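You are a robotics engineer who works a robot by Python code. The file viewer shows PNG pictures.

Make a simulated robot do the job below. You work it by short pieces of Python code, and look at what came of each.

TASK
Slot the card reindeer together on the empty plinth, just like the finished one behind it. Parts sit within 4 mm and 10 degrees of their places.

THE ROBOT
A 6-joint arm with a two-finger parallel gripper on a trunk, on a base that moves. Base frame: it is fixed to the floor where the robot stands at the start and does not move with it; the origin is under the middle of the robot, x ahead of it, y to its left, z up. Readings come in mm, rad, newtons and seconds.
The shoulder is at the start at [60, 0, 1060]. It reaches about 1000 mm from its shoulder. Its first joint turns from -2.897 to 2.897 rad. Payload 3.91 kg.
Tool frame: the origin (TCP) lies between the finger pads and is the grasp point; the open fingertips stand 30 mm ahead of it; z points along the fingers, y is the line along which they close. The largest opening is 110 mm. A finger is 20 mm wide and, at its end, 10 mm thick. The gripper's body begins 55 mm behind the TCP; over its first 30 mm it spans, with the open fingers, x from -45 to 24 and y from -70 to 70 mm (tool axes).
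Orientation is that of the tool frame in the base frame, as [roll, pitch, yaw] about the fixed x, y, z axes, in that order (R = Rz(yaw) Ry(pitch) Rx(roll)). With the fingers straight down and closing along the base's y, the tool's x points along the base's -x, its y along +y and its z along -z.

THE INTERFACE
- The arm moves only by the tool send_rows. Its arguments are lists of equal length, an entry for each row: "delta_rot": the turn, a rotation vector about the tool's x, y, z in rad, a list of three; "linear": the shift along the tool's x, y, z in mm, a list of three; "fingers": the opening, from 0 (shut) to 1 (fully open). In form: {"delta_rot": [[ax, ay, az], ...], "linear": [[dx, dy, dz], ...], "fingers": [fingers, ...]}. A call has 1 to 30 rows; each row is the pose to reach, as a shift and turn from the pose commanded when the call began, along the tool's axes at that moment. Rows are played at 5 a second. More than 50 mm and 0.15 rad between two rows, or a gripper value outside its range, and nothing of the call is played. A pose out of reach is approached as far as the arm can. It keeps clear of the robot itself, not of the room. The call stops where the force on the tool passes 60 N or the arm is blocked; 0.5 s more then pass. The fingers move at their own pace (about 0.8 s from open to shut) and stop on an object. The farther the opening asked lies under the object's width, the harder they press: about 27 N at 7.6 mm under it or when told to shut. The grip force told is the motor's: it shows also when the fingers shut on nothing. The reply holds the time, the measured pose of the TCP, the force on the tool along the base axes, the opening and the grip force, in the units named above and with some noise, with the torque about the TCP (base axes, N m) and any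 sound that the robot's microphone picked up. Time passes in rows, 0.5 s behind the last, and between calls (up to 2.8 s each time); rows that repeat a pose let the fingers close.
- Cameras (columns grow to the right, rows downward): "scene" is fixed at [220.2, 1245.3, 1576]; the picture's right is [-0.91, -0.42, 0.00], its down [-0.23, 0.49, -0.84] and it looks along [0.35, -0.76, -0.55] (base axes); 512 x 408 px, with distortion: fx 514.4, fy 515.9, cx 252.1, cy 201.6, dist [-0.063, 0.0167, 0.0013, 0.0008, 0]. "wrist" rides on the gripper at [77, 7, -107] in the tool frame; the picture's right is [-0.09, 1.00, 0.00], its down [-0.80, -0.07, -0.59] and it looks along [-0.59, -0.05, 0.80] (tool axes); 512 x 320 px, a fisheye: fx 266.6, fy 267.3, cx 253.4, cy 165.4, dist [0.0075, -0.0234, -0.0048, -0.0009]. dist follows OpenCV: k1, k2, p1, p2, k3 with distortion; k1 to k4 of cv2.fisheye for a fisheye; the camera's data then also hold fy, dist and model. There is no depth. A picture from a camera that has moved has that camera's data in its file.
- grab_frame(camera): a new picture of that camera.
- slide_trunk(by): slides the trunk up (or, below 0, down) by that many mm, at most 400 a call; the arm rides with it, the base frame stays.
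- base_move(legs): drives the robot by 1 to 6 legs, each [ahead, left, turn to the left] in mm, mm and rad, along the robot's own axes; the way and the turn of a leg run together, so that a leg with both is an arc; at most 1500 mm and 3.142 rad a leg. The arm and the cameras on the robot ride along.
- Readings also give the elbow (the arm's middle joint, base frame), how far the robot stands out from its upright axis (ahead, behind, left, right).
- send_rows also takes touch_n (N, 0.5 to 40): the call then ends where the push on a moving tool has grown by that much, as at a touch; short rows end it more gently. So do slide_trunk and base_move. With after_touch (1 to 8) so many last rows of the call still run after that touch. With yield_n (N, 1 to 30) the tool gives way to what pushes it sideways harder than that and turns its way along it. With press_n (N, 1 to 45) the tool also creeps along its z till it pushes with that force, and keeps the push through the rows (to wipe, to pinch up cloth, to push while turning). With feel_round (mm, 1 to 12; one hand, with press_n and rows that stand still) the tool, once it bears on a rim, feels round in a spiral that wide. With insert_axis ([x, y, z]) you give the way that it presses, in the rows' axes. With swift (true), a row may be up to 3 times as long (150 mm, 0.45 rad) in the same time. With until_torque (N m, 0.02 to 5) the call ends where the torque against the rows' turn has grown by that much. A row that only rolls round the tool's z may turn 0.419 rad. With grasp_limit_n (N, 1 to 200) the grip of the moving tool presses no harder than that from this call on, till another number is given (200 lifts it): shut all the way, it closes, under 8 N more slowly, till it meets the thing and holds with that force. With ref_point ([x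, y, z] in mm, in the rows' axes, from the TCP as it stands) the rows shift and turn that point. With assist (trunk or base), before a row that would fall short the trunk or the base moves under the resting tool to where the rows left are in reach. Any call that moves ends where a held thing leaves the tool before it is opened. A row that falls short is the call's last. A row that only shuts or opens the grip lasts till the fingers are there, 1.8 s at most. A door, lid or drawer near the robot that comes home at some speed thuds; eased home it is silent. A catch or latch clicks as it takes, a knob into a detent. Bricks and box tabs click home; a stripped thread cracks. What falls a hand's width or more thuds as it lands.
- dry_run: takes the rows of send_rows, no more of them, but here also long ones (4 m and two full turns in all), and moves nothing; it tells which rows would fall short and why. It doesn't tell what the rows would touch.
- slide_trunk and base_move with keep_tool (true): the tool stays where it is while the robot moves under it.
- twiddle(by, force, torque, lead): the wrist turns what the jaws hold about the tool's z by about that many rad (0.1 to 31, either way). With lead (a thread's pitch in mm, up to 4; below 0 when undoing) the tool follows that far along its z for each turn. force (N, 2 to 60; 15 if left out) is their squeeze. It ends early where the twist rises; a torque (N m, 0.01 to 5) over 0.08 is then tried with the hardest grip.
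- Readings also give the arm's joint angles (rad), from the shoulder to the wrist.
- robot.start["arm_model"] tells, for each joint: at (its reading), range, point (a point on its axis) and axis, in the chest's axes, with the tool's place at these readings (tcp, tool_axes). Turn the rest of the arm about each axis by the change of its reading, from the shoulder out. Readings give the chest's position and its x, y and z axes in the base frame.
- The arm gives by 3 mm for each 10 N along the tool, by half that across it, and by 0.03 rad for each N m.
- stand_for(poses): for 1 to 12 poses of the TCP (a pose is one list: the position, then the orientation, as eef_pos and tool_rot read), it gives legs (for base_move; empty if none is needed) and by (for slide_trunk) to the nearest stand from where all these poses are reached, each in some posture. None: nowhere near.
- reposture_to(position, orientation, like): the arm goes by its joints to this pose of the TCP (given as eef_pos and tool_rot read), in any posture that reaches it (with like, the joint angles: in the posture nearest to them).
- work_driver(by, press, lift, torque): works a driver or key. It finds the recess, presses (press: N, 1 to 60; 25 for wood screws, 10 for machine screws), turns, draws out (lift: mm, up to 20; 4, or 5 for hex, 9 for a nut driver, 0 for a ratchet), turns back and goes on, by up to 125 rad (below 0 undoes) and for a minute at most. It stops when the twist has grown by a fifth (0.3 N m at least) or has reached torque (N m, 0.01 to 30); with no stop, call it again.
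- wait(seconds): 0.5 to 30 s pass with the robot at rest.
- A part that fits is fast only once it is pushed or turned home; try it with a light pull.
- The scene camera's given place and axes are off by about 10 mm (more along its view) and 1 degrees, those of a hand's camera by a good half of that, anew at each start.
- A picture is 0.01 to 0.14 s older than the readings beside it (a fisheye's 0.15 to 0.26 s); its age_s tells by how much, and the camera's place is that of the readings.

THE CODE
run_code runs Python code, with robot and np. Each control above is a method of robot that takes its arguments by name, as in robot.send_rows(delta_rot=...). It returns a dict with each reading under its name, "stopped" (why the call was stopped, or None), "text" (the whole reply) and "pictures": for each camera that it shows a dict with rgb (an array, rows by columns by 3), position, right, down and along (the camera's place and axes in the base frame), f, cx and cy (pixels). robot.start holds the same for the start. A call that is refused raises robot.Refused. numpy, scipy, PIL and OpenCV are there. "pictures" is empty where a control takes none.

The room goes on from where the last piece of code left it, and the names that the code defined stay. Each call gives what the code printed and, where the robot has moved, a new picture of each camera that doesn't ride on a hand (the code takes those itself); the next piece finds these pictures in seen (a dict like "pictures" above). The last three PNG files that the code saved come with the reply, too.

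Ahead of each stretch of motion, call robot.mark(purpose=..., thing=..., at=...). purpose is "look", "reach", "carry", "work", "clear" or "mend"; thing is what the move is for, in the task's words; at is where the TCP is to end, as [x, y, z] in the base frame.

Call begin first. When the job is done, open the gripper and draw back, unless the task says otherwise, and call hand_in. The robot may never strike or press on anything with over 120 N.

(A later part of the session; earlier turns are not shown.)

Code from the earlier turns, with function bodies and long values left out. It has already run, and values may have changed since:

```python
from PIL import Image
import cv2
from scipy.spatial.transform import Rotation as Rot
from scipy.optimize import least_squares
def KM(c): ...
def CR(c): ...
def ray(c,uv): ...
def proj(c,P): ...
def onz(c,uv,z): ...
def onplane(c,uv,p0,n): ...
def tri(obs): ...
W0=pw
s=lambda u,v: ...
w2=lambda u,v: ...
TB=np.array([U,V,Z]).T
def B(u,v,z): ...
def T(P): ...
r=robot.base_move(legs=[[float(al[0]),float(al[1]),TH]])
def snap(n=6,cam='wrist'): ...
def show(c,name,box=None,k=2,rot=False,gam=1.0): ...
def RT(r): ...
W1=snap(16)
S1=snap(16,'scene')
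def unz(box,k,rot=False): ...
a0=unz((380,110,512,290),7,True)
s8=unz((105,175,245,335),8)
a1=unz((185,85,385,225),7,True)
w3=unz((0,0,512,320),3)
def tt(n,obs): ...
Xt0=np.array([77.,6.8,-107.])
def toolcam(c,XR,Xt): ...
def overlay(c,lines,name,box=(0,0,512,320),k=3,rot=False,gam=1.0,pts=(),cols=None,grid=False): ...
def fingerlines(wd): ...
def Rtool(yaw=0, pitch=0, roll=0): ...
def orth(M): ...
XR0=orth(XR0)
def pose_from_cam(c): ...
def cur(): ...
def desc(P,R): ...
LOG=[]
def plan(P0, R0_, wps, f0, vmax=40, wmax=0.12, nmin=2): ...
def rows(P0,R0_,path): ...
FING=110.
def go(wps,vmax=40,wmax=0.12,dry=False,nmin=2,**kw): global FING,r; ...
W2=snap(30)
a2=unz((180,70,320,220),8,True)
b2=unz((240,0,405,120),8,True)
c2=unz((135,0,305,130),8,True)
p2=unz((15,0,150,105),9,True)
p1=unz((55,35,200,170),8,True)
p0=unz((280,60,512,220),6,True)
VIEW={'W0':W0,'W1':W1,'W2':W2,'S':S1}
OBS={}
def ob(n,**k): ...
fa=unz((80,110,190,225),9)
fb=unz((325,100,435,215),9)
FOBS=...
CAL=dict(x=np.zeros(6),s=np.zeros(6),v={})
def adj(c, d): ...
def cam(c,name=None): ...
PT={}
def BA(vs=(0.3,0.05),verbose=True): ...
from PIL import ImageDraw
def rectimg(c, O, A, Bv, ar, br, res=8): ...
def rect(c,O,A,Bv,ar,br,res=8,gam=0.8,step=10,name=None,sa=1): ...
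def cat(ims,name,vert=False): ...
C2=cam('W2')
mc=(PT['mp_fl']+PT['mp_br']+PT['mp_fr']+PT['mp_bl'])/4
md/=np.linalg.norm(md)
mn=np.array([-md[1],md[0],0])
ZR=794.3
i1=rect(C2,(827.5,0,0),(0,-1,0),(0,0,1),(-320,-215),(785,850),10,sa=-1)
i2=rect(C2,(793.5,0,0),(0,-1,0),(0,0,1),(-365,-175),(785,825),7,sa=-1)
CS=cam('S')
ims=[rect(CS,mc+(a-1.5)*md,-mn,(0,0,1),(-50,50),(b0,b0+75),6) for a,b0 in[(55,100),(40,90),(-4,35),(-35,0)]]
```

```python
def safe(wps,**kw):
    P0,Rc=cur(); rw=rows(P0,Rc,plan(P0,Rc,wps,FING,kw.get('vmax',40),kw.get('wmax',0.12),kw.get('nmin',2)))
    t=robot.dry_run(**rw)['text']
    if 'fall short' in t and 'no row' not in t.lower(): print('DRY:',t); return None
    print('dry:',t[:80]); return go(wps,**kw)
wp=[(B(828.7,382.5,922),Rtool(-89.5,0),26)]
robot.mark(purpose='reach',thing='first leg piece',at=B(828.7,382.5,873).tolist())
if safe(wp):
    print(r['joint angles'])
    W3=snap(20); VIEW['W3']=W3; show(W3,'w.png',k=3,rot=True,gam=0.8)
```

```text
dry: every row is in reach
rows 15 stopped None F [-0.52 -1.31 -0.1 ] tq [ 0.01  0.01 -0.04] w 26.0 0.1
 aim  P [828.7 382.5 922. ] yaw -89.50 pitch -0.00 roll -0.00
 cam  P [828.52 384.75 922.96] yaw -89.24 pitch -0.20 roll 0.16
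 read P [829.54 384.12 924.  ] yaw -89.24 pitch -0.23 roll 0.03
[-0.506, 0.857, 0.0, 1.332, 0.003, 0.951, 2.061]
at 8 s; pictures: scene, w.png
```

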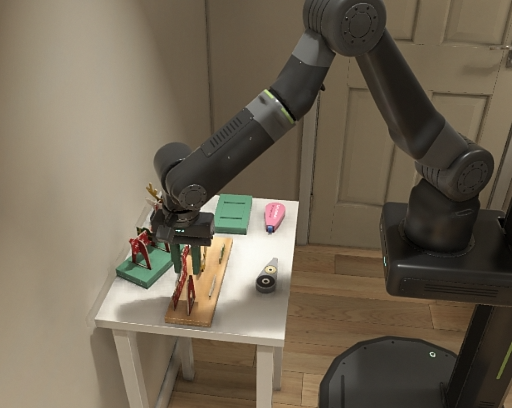

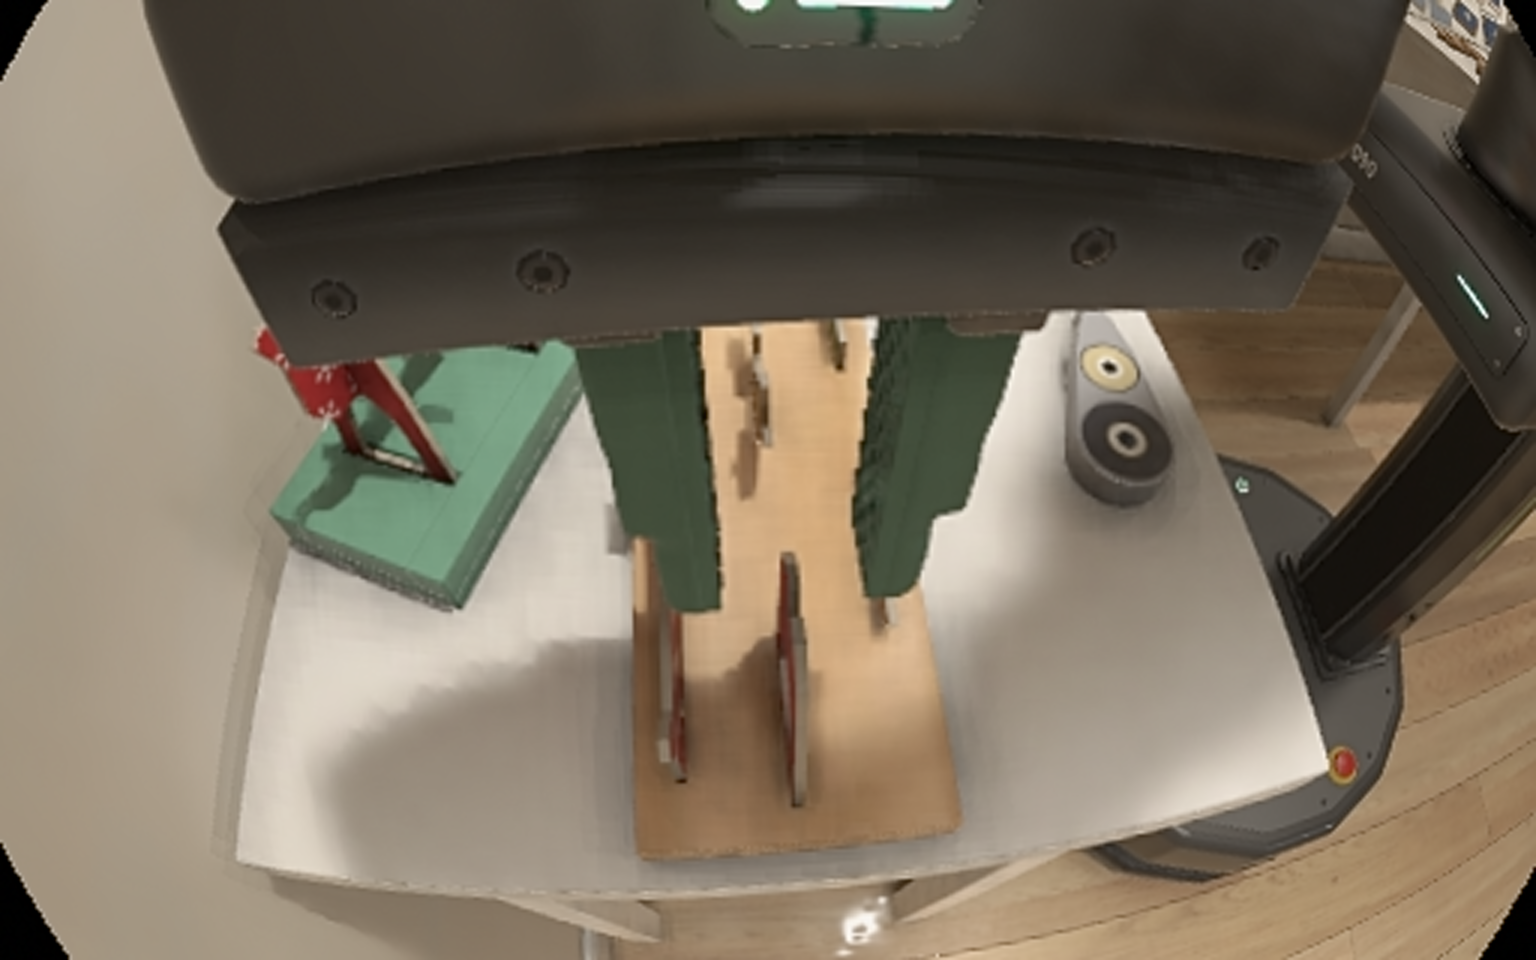

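```python
C3=cam('W3')
LEG=np.array([(-28,-11),(-28,0),(-24.7,36),(-19,68),(-10.5,77),(-2.7,77),(-1.7,61),(1.7,61),(2.7,77),(10.5,77),(19,68),(24.7,36),(28,0),(28,-11),(-28,-11)],float)
def card(prof,O,A,th=3,up=(0,0,1)):
    O=np.array(O,float);A=np.array(A,float);up=np.array(up,float);n=np.cross(A,up)
    return [[TB@(O+a*A+b*up+sg*th/2*n) for a,b in prof] for sg in(-1,1)]
pts=[TB@PT[n] for n in PT if n[:2] in('rk','mp','tb','ta')]
overlay(C3,[],'a.png',box=(170,20,320,150),k=9,rot=True,gam=0.7,pts=pts)
overlay(C3,[],'b.png',box=(300,20,450,215),k=6,rot=True,gam=0.8,pts=pts)
overlay(C3,[],'c.png',box=(50,40,200,220),k=6,rot=True,gam=0.8,pts=pts)
```

```text
at 8 s; pictures: a.png, b.png, c.png
```

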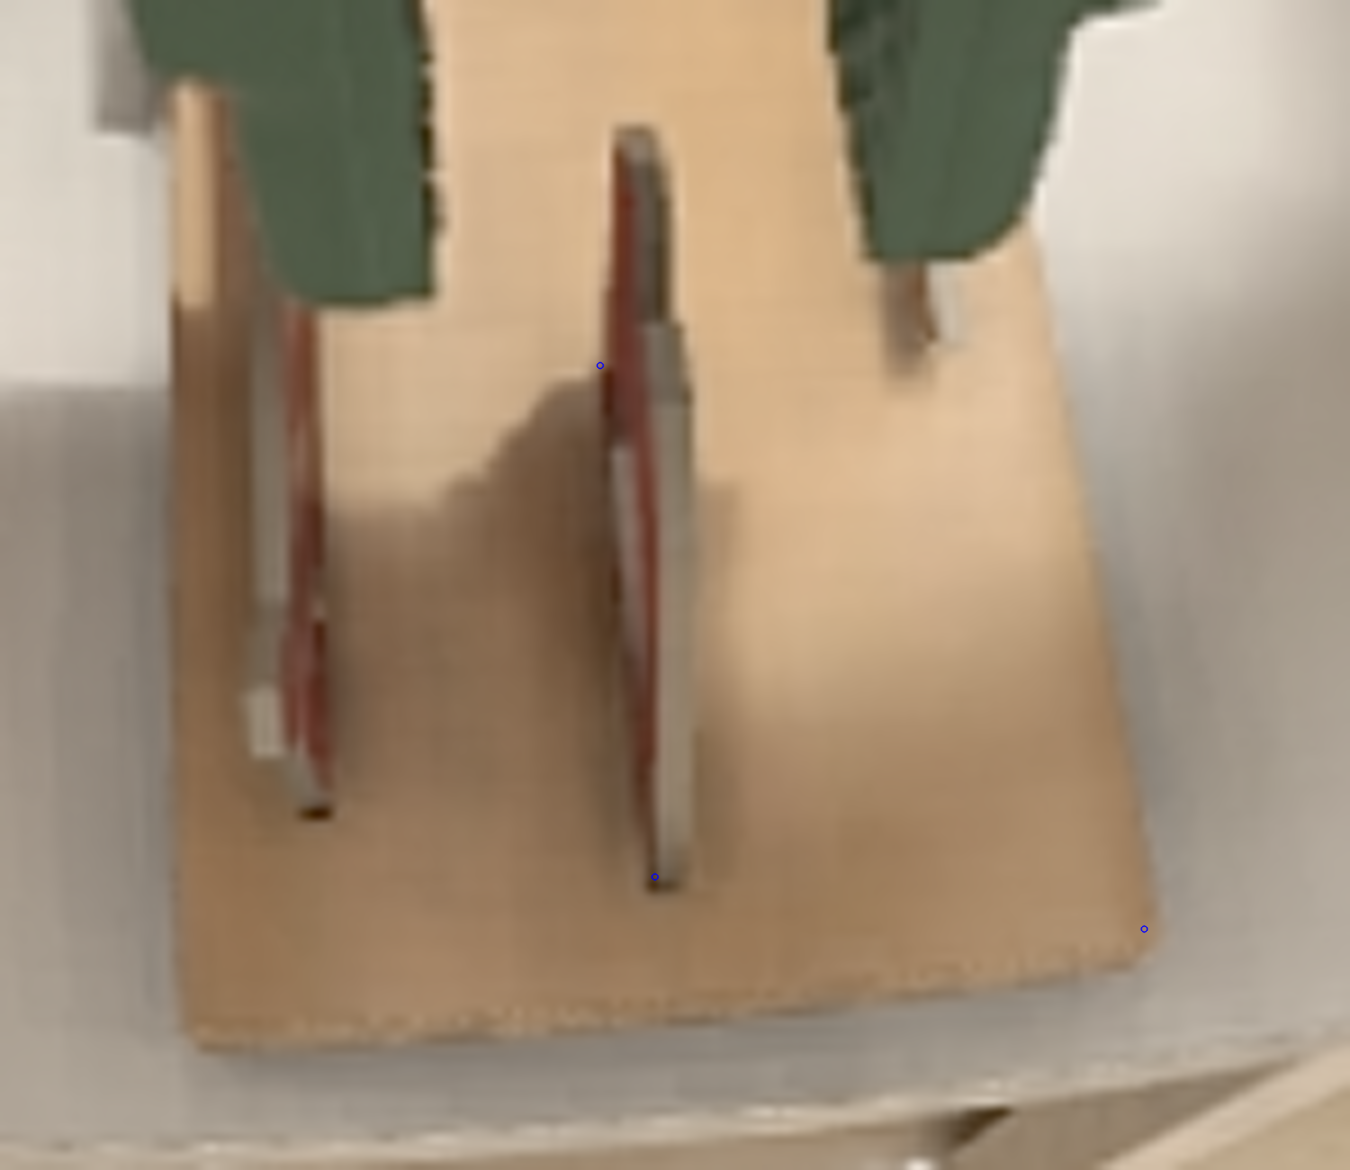

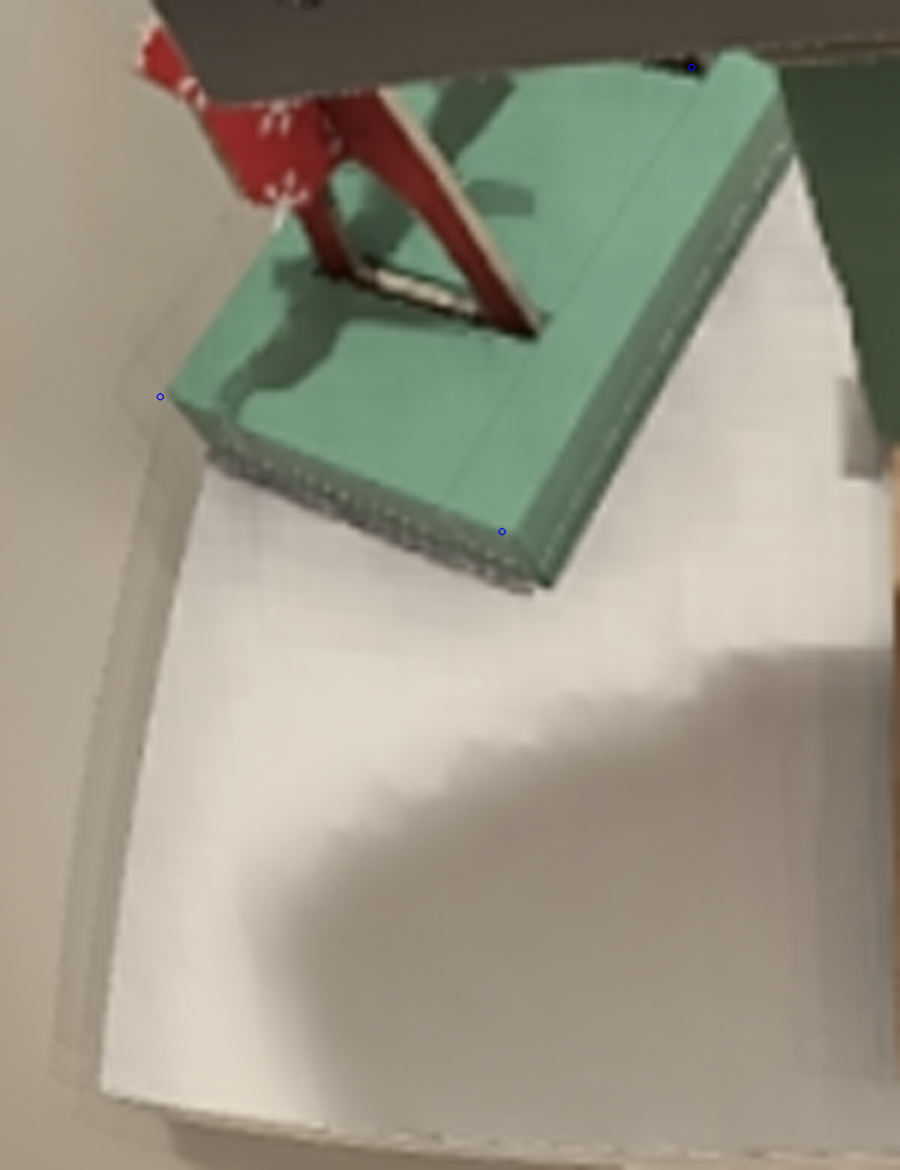

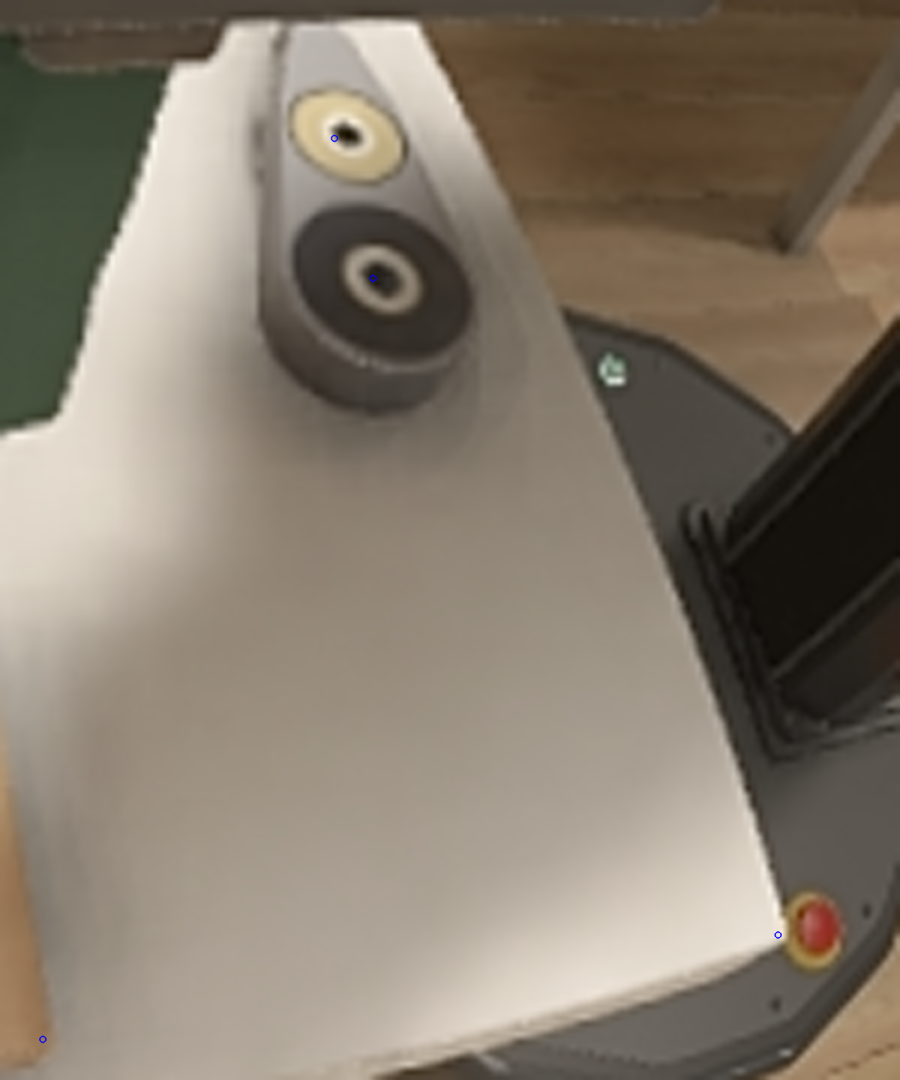

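```python
a3=unz((170,20,320,150),9,True); b3=unz((300,20,450,215),6,True); c3=unz((50,40,200,220),6,True)
ob('rk_fl',W3=a3(1160,938)); ob('rk_l2l',W3=a3(686,880))
ob('mp_fl',W3=b3(511,532)); ob('mp_bl',W3=b3(167,395))
ob('tape1',W3=c3(381,279)); ob('tape2',W3=c3(345,134)); ob('tb_c2',W3=c3(787,940))
ob('tb_c3',W3=b3(100,1088),S=s(28,955))
OBS['rk_br'].pop('S'); OBS['m_antF'].pop('S')
FOBS+=[((10,13,30),a3(436,298),1.0),((10,-13,30),a3(866,263),1.0)]
BA()
```

```text
x [ 3.16 -1.18 -0.24 -0.94 -0.16 -0.01] sd [0.51 0.56 0.93 0.24 0.17 0.2 ] 
s [-2.43  5.99 -9.75 -1.34 -1.44 -0.18]
fingers [-0.18 -0.75  0.89  0.01 -1.73 -0.42 -1.62  1.71 -1.79 -0.64  0.71 -0.72]
W0 [-0.71  0.49 -0.14 -0.04 -0.1  -0.01] rms 0.21
W1 [-0.    0.15  0.34 -0.02  0.01 -0.  ] rms 0.20
W2 [ 0.17 -0.   -1.14  0.01 -0.    0.01] rms 0.17
S None rms 0.42
W3 [ 0.1   0.04  0.13 -0.    0.01 -0.  ] rms 0.15
rk_fl [778.47 422.68 793.77] W0(0.4,-0.3) W1(0.3,0.5) W2(0.1,-0.1) S(-0.6,-0.3) W3(-0.1,0.3)
rk_fr [780.93 144.33 793.83] W1(-0.1,0.1) W2(0.0,-0.0) S(0.1,-0.1)
rk_br [876.6  143.97 793.83] W1(0.4,0.1) W2(-0.3,-0.0)
rk_l1l [861.69 226.96 793.86] W0(-0.2,-0.3) W1(0.2,0.1) W2(-0.1,0.0) S(-0.2,0.5)
rk_l1r [861.74 170.68 793.83] W1(-0.1,-0.1) W2(0.1,0.0) S(0.1,-0.2)
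rk_l2r [826.62 355.14 793.81] W0(-0.4,0.1) W1(-0.3,-0.1) W2(0.6,0.0) S(-0.1,-1.6)
rk_l2l [824.84 411.43 793.91] W0(-0.0,-0.4) W2(0.1,-0.4) S(0.3,0.5) W3(0.4,0.1)
nose [861.07 260.46 849.81] W0(-0.1,0.1) W1(-0.4,-0.1) W2(0.3,0.0)
eye [859.66 282.06 857.24] W0(0.0,-0.4) W1(-0.2,0.1) W2(0.1,0.1)
fl1 [860.14 297.19 853.69] W0(-0.2,0.1) W1(-0.1,-0.2) W2(0.1,0.1)
fl2 [865.98 308.42 831.51] W1(-0.6,0.0) W2(0.4,-0.0)
fl3 [859.61 296.71 821.57] W1(-0.1,0.0) W2(0.1,-0.0)
fl4 [862.55 317.22 818.11] W1(0.3,-0.0) W2(-0.2,0.0)
fl5 [862.51 328.04 802.64] W1(-0.4,0.1) W2(0.3,-0.0)
fl6 [858.96 366.41 806.02] W1(-0.1,0.0) W2(0.1,-0.0)
rk_sadl [792.59 242.8  793.82] W0(0.0,0.2) W1(0.2,-0.3) W2(-0.1,0.1)
pl_fl [752.6  105.56 799.06] W1(-0.2,0.1) W2(0.1,-0.2) S(-0.1,-0.9)
pl_fr [759.25 -44.8  799.04] W0(0.1,0.6) W1(-0.0,0.0) W2(-0.1,-0.3) S(0.4,-0.1)
pl_br [849.23 -41.34 799.06] W1(0.1,0.1) W2(-0.2,-0.1) S(-0.3,0.2)
pl_bl [842.41 108.58 799.06] W1(0.1,0.1) W2(-0.0,-0.2) S(-0.3,-0.8)
pl_sRf [773.62  -3.56 799.08] W0(-0.1,-0.0) W1(0.1,0.1) W2(-0.1,-0.1) S(-0.4,0.3)
pl_sRb [830.83  -2.24 799.05] W1(0.1,-0.1) W2(-0.1,0.1) S(-0.1,0.0)
pl_sLf [770.65  66.17 799.05] W1(0.2,-0.1) W2(-0.2,0.1) S(-0.1,0.2)
pl_sLb [827.83  69.13 799.06] W2(0.0,0.0) S(0.0,-0.0)
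tb_plfl [753.62 104.05 776.01] W1(0.3,0.2) W2(-0.3,-0.0) S(0.2,1.0)
tb_c1 [631.36 -68.92 776.01] W0(0.0,-0.3) W1(0.0,0.2) S(0.1,-0.4)
tb_c2 [626.55 432.05 776.  ] W0(0.2,0.1) S(0.1,0.4) W3(0.0,0.1)
tape1 [681.08 286.1  793.63] W0(-0.1,0.0) W1(0.1,0.1) S(0.5,0.1) W3(-0.1,0.0)
tape2 [675.14 246.7  793.67] W0(0.2,0.1) W1(-0.1,-0.1) S(0.2,-0.0) W3(0.0,-0.1)
mp_fl [941.81 333.12 799.23] W1(-0.0,0.2) W2(0.0,-0.2) S(-0.6,-0.9) W3(-0.1,-0.1)
mp_br [970.85 161.23 799.22] W1(0.1,-0.2) W2(-0.1,0.2)
mp_fr [888.17 194.01 799.22] W1(0.4,-0.2) W2(-0.3,0.3) S(-0.1,0.3)
mp_bl [1024.54  301.03  799.24] W2(-0.2,0.2) S(0.1,0.2) W3(-0.1,-0.2)
mp_legf [918.74 224.48 799.22] W1(0.0,-0.1) W2(-0.0,0.1) S(0.2,0.2)
m_tail [977.2  303.03 891.43] W0(0.1,0.1) W2(-0.0,-0.1) S(-0.1,-0.1)
m_nose [924.69 169.38 908.07] W0(-0.0,-0.0) W2(0.0,0.0)
m_antN [910.5  203.94 963.69] W0(0.0,0.0) S(0.0,0.1)
m_antO [898.48 209.83 949.73] W0(0.0,0.2) S(0.2,0.5)
tb_c3 [1026.33  433.83  776.01] W3(0.0,0.0) S(0.1,0.2)
at 8 s; pictures: none, as the robot has not moved
```

```python
C3=cam('W3'); P,R=cur()
def tl(P,R,L): return [[P+R@np.array(q,float) for q in l] for l in L]
RA=np.array([np.sin(np.radians(.5)),-np.cos(np.radians(.5)),0])
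overlay(C3,card(LEG,(827.0,383.4,793.8),RA)+tl(P,R,fingerlines(26)),'a.png',box=(200,35,300,215),k=7,rot=True,gam=0.7)
C2=cam('W2')
overlay(C2,card(LEG,(827.0,383.4,793.8),RA),'b.png',box=(325,25,405,100),k=12,rot=True,gam=0.7)
```

```text
at 8 s; pictures: a.png, b.png
```

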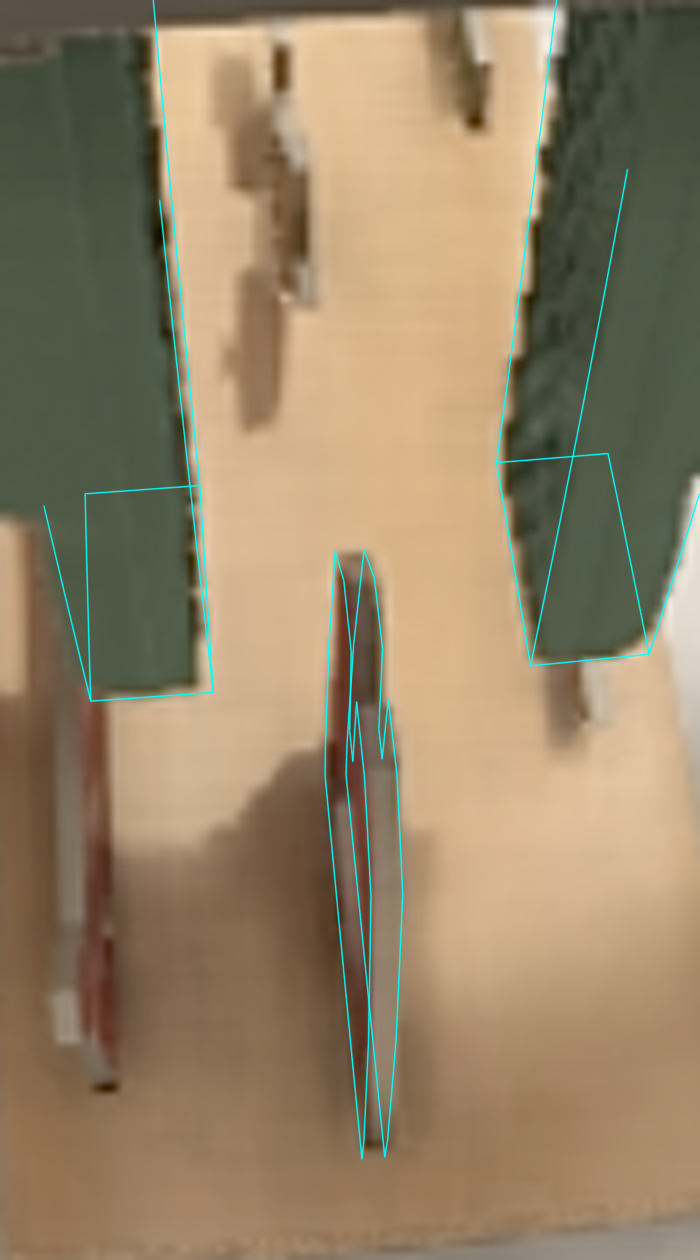

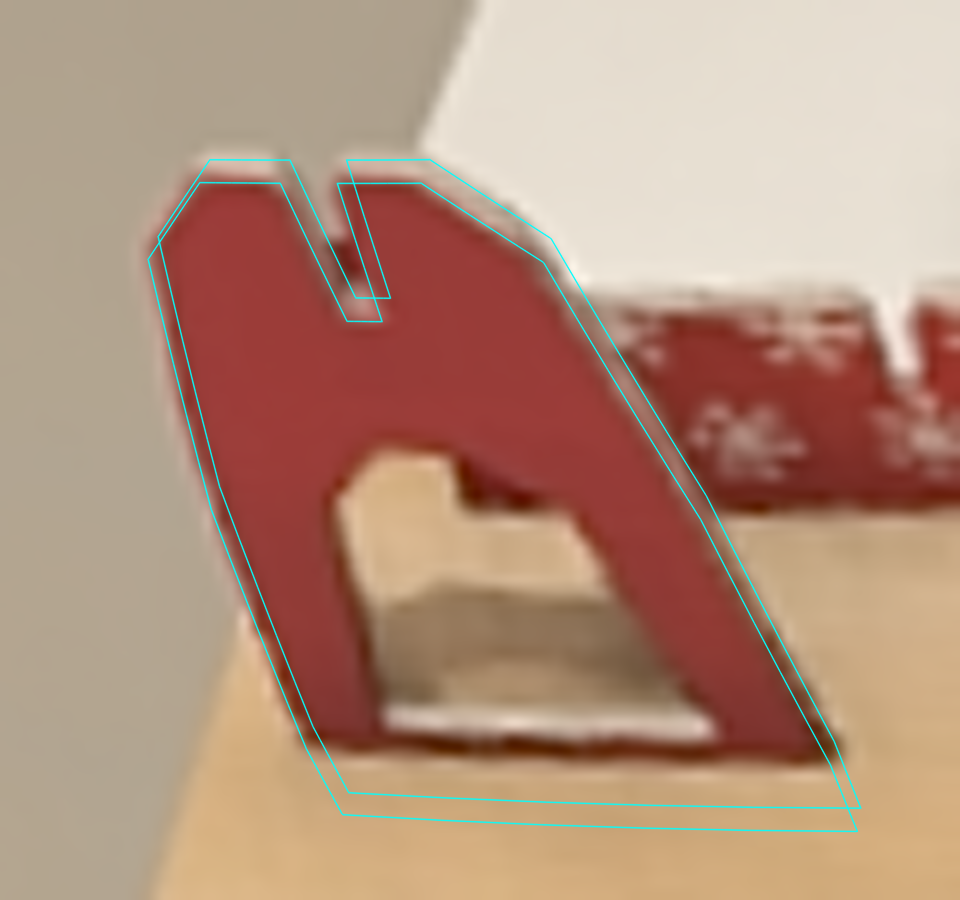

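```python
go([(B(827.2,383.5,873),Rtool(-89.5,0),14)],vmax=16)
W4=snap(12); C4=cam(W4); P,R=cur()
overlay(C4,card(LEG,(827.0,383.4,793.8),RA)+tl(P,R,fingerlines(14)),'a.png',box=(200,35,300,215),k=7,rot=True,gam=0.7)
```

```text
rows 5 stopped None F [-0.4  -0.61 -0.1 ] tq [-0.01 -0.03  0.01] w 18.1 0.1
 aim  P [827.2 383.5 873. ] yaw -89.50 pitch -0.00 roll -0.00
 cam  P [825.6  382.54 873.44] yaw -89.66 pitch 0.16 roll 0.20
 read P [826.46 383.   873.  ] yaw -89.87 pitch 0.17 roll -0.09
at 10 s; pictures: scene, a.png
```

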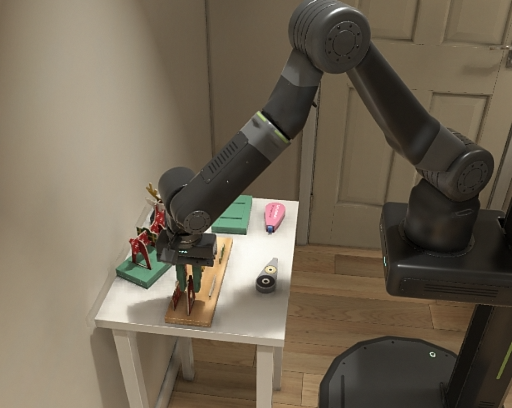

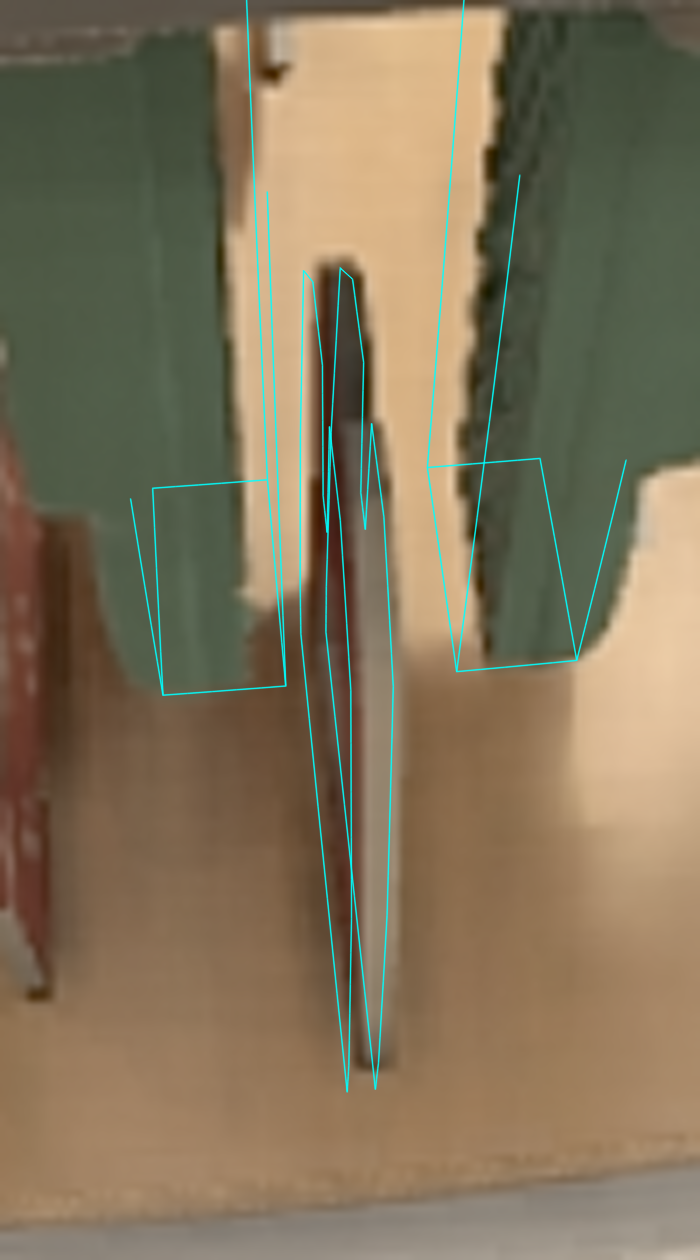

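```python
W4=snap(12); C4=cam(W4); P,R=cur(); print(desc(P,R), W4['age_s'])
overlay(C4,card(LEG,(827.0,383.4,793.8),RA)+tl(P,R,fingerlines(14)),'a.png',box=(200,35,300,215),k=7,rot=True,gam=0.7)
print(r['text'])
```

```text
P [825.6  382.54 873.44] yaw -89.66 pitch 0.16 roll 0.20 0.2
time: 9.8
eef_pos: [673.3, 613.5, 873.0]
tool_rot: [3.14, 0.003, 1.878]
contact_force: [-0.2, -0.7, -0.1]
ft_torque: [0.0, -0.03, 0.01]
width: 18.1
grasp_force: 0.1
joint angles: [-0.508, 0.935, 0.0, 1.356, -0.002, 0.846, 2.075]
elbow: [462.1, 484.0, 1357.4]
joints allow a turn about the tool's z of: [0.873, -5.061]
trunk travel left (down, up): [-475.0, 65.0]
robot x, y, heading: [187.7, 237.7, 0.307]
stands out: [633.0, 280.0, 326.0, 280.0]
chest position: [187.5, 238.6, 1060.0]
chest axes: [[0.9542, 0.2992, -0.0014], [-0.2992, 0.9542, -0.001], [0.0011, 0.0014, 1.0]]
at 10 s; pictures: a.png
```

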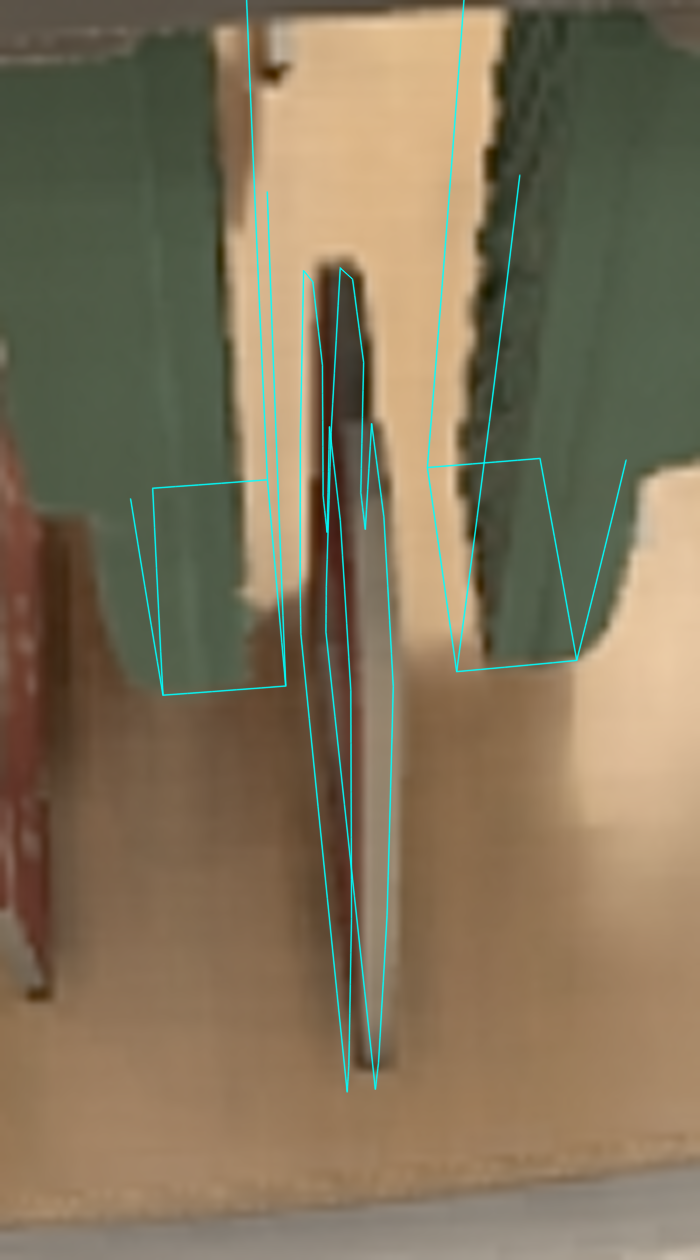

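```python
def rel(steps,f=None,**kw):
    # steps: cumulative shifts in table axes (optionally with a turn vector in table axes, deg)
    global r,FING
    P0,Rc=cur(); lin=[];rot=[]
    for s_ in steps:
        s_=np.array(s_,float); lin.append(((TB@s_[:3])@Rc).tolist()); rot.append(((TB@np.radians(s_[3:6]))@Rc).tolist() if len(s_)>3 else [0,0,0])
    if f is None: f=FING
    fs=list(f) if np.ndim(f) else [f]*len(steps)
    r=robot.send_rows(delta_rot=rot,linear=lin,fingers=[float(x)/110 for x in fs],**kw); FING=fs[-1]
    P1,R1=cur(); LOG.append((r,P1,R1))
    print('t',r['time'],'stopped',r['stopped'],'F',T(r['contact_force']),'tq',T(r['ft_torque']),'w',r['width'],r['grasp_force'])
    print(' cam ',desc(P1,R1)); print(' read',desc(np.array(r['eef_pos']),RT(r)))
    std=('time','eef_pos','tool_rot','contact_force','ft_torque','width','grasp_force','joint angles','elbow','joints allow','trunk travel','robot x','stands out','chest')
    for l in r['text'].split('\n'):
        if not l.startswith(std): print(' >',l)
    return r
rel([(0.7,0.3,0),(0.7,0.3,0)],f=0)
W5=snap(12); C5=cam(W5); P,R=cur()
overlay(C5,card(LEG,(827.0,383.4,793.8),RA)+tl(P,R,fingerlines(3)),'a.png',box=(200,35,300,215),k=7,rot=True,gam=0.7)
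```

```text
t 10.6 stopped None F [0.12 0.38 0.8 ] tq [ 0.   -0.02  0.05] w 2.3 27.0
 cam  P [827.01 382.54 873.93] yaw -89.75 pitch -0.22 roll 0.27
 read P [828.88 383.39 873.4 ] yaw -89.82 pitch -0.34 roll 0.09
at 11 s; pictures: scene, a.png
```

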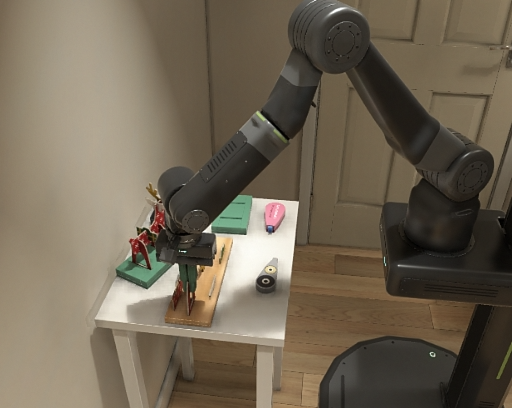

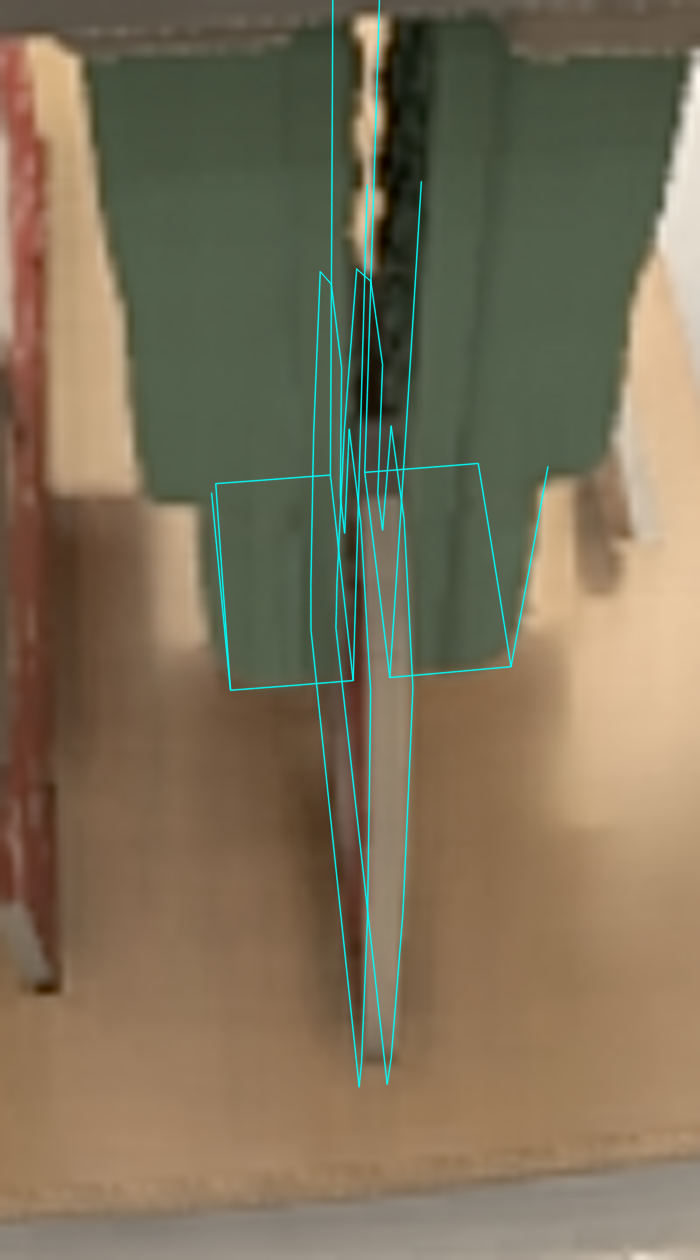

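```python
robot.mark(purpose='carry',thing='first leg piece',at=B(802.3,-3,875).tolist())
rel([(0,0,4),(0,0,12),(0,0,26),(0,0,48),(0,0,66)])
W6=snap(12); show(W6,'a.png',box=(170,20,330,215),k=6,rot=True,gam=0.7)
```

```text
t 12.0 stopped None F [-0.23 -1.4   0.9 ] tq [0.01 0.02 0.  ] w 2.3 26.5
 cam  P [827.93 382.81 941.26] yaw -89.67 pitch -0.19 roll 0.17
 read P [828.8  382.47 940.8 ] yaw -89.82 pitch -0.34 roll 0.09
at 12 s; pictures: scene, a.png
```

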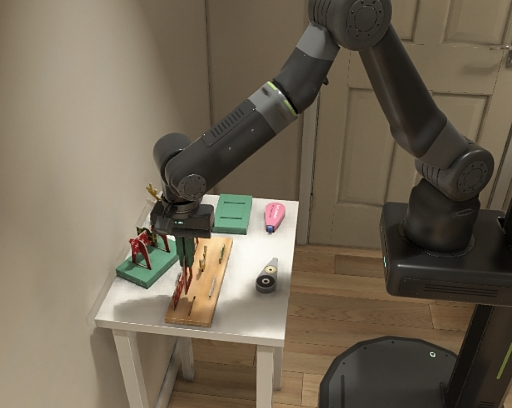

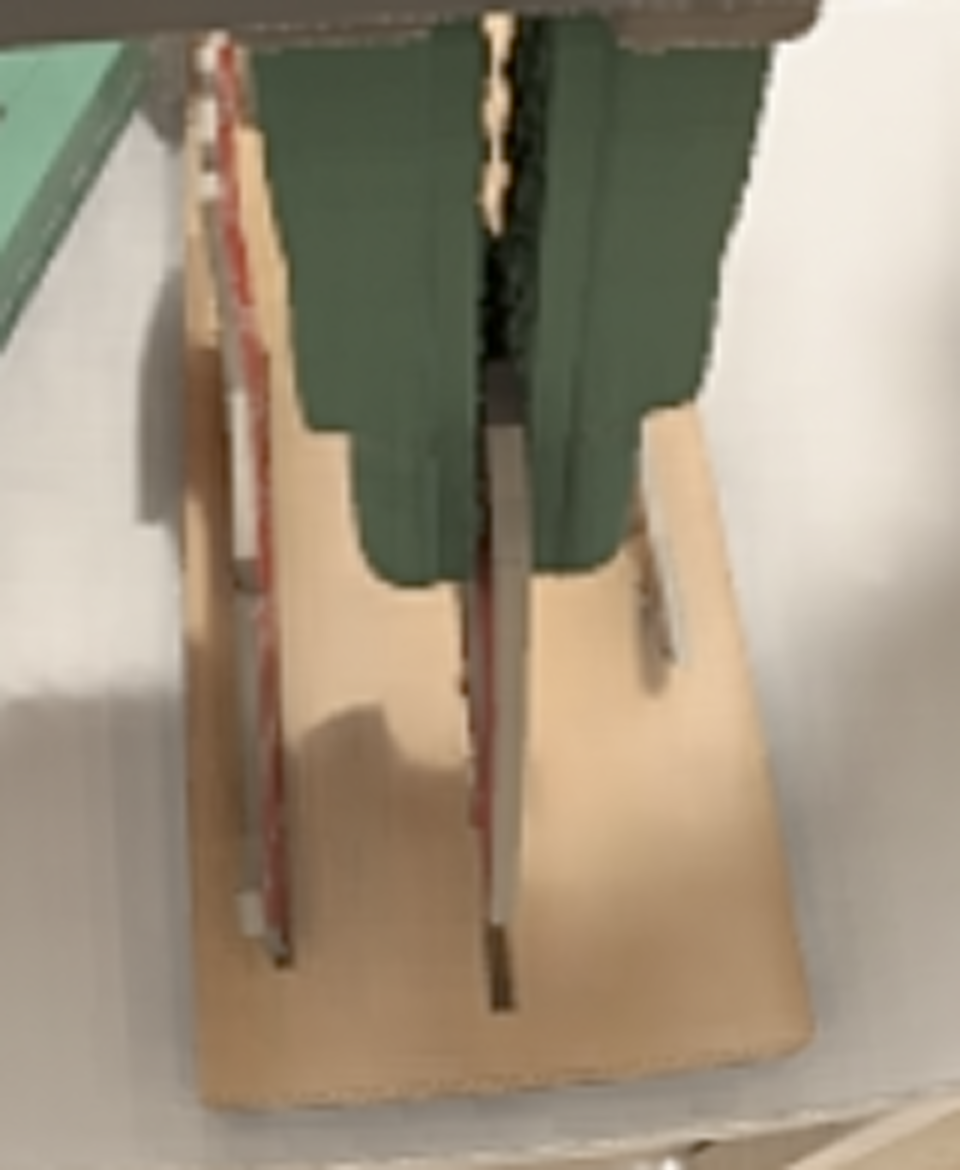

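```python
def ctool(c): return adj(toolcam(c,XR0,Xt0),CAL['x'])
z6=unz((170,20,330,215),6,True); ct=ctool(W6)
for uv in[(503,924),(500,425),(500,362),(492,232)]:
    d=ray(ct,z6(*uv)); print(uv,[ (ct['position']+d*(zz-ct['position'][2])/d[2]).round(1).tolist() for zz in (3,12,80,90)])
wp=[(B(795,290,944),Rtool(-66,0),0),(B(800,70,936),Rtool(-10,0),0),(B(802.3,-3,906),Rtool(2.35,0),0)]
safe(wp)
W7=snap(20); VIEW['W7']=W7; show(W7,'w.png',k=3,rot=True,gam=0.8)
S7=snap(16,'scene'); show(S7,'s.png',box=(195,150,275,245),k=10,gam=0.8)
```

```text
(503, 924) [[50.1, 4.4, 3.0], [47.8, 3.9, 12.0], [30.6, 0.4, 80.0], [28.1, -0.2, 90.0]]
(500, 425) [[9.4, 0.4, 3.0], [3.8, -0.4, 12.0], [-38.7, -6.5, 80.0], [-45.0, -7.3, 90.0]]
(500, 362) [[3.3, -0.3, 3.0], [-2.9, -1.1, 12.0], [-49.2, -7.6, 80.0], [-56.0, -8.5, 90.0]]
(492, 232) [[-10.6, -1.1, 3.0], [-17.9, -2.0, 12.0], [-72.7, -8.9, 80.0], [-80.8, -9.9, 90.0]]
dry: every row is in reach
rows 15 stopped None F [-0.41 -0.29  0.4 ] tq [ 0.04 -0.    0.03] w 2.3 27.0
 aim  P [802.3  -3.  906. ] yaw 2.35 pitch -0.00 roll -0.00
 cam  P [801.86  -3.83 904.34] yaw 2.40 pitch 0.25 roll 0.06
 read P [803.1  -2.9 905.2] yaw 2.27 pitch 0.23 roll -0.03
at 16 s; pictures: scene, w.png, s.png
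```

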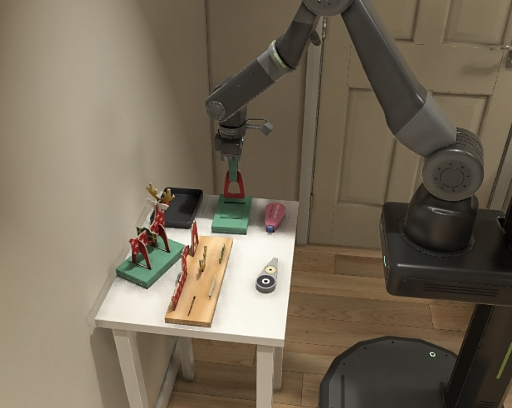

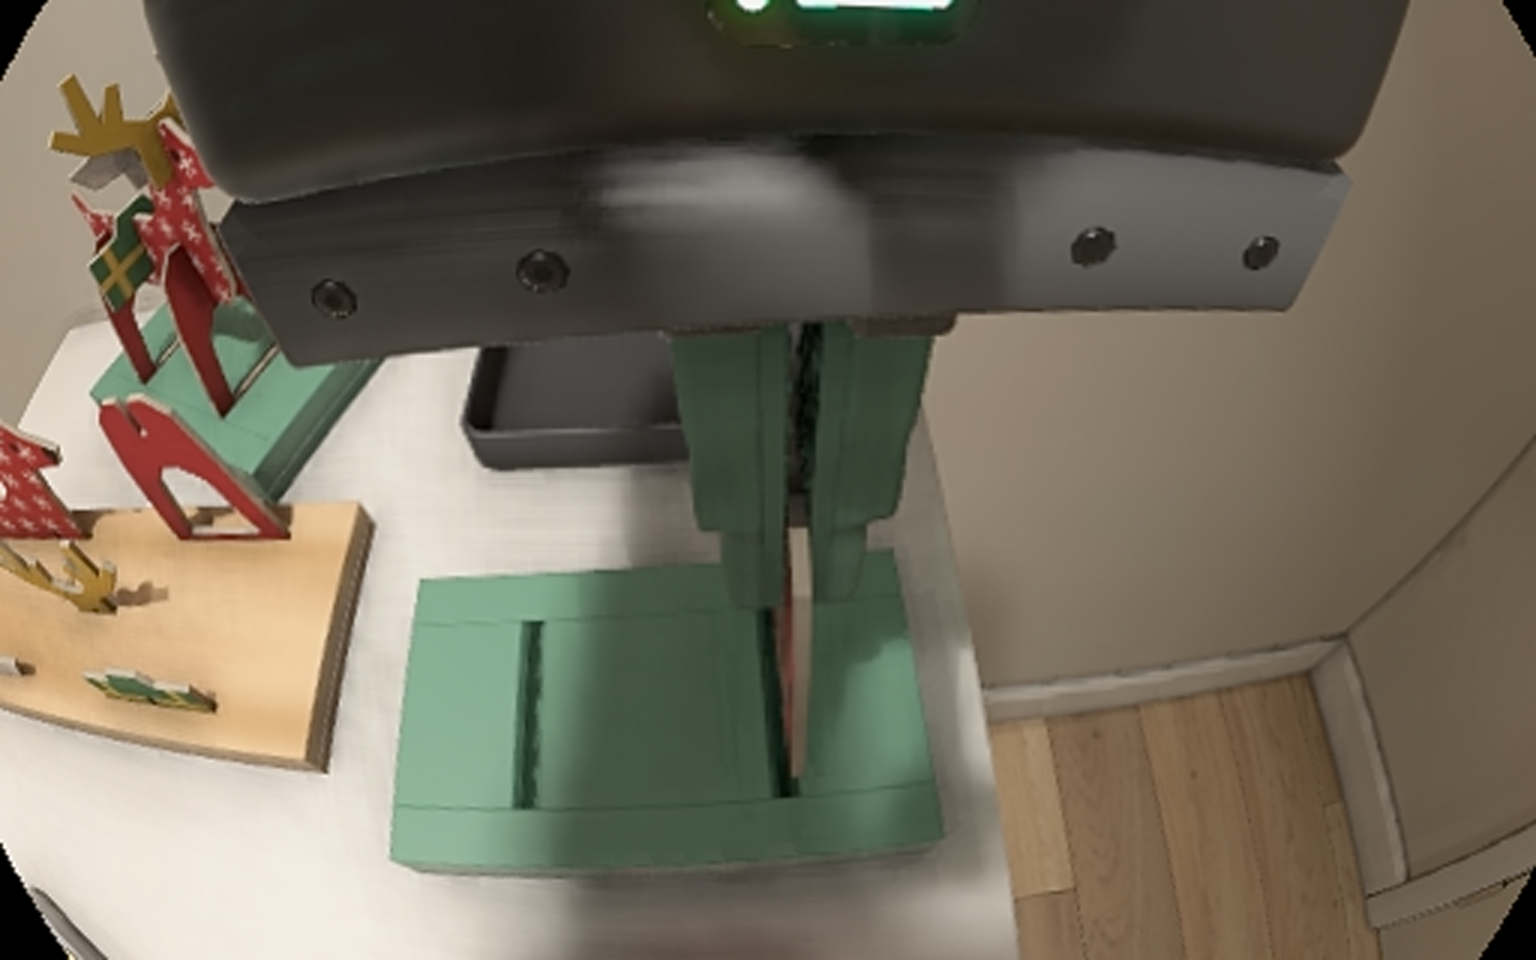

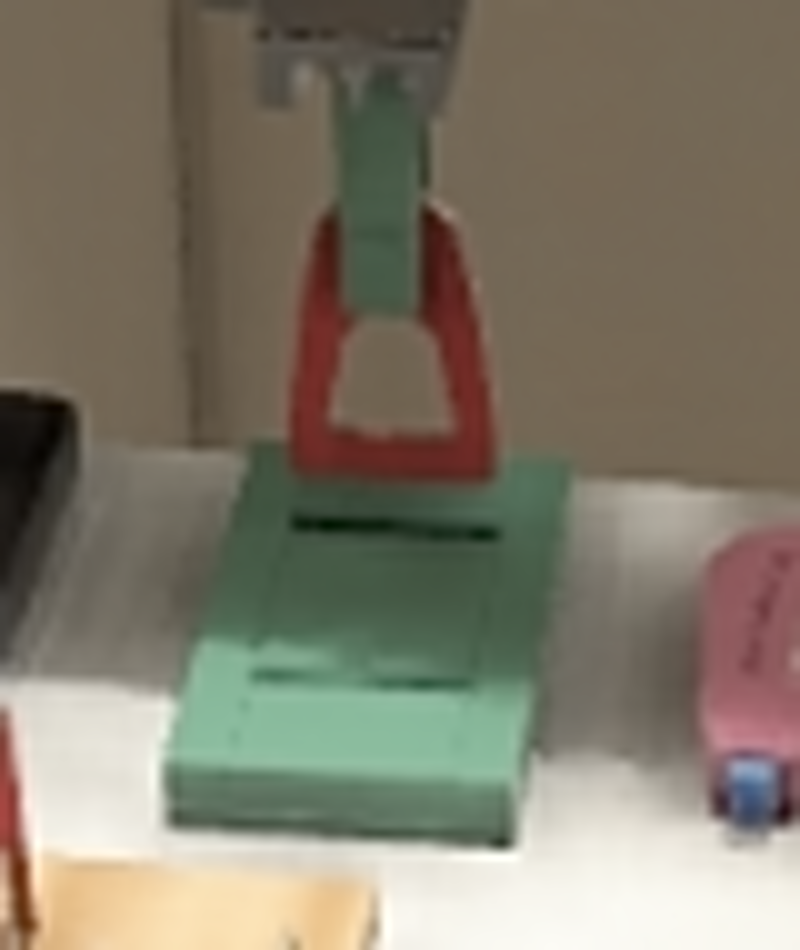

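```python
C7=cam('W7')
pts=[TB@PT[n] for n in PT if n[:2] in('rk','mp','tb','ta','pl')]
overlay(C7,[],'a.png',box=(190,20,390,145),k=7,rot=True,gam=0.7,pts=pts)
overlay(C7,[],'b.png',box=(225,40,275,130),k=14,rot=True,gam=0.6)
overlay(C7,[],'c.png',box=(370,50,512,310),k=5,rot=True,gam=0.8,pts=pts)
```

```text
at 16 s; pictures: a.png, b.png, c.png
```

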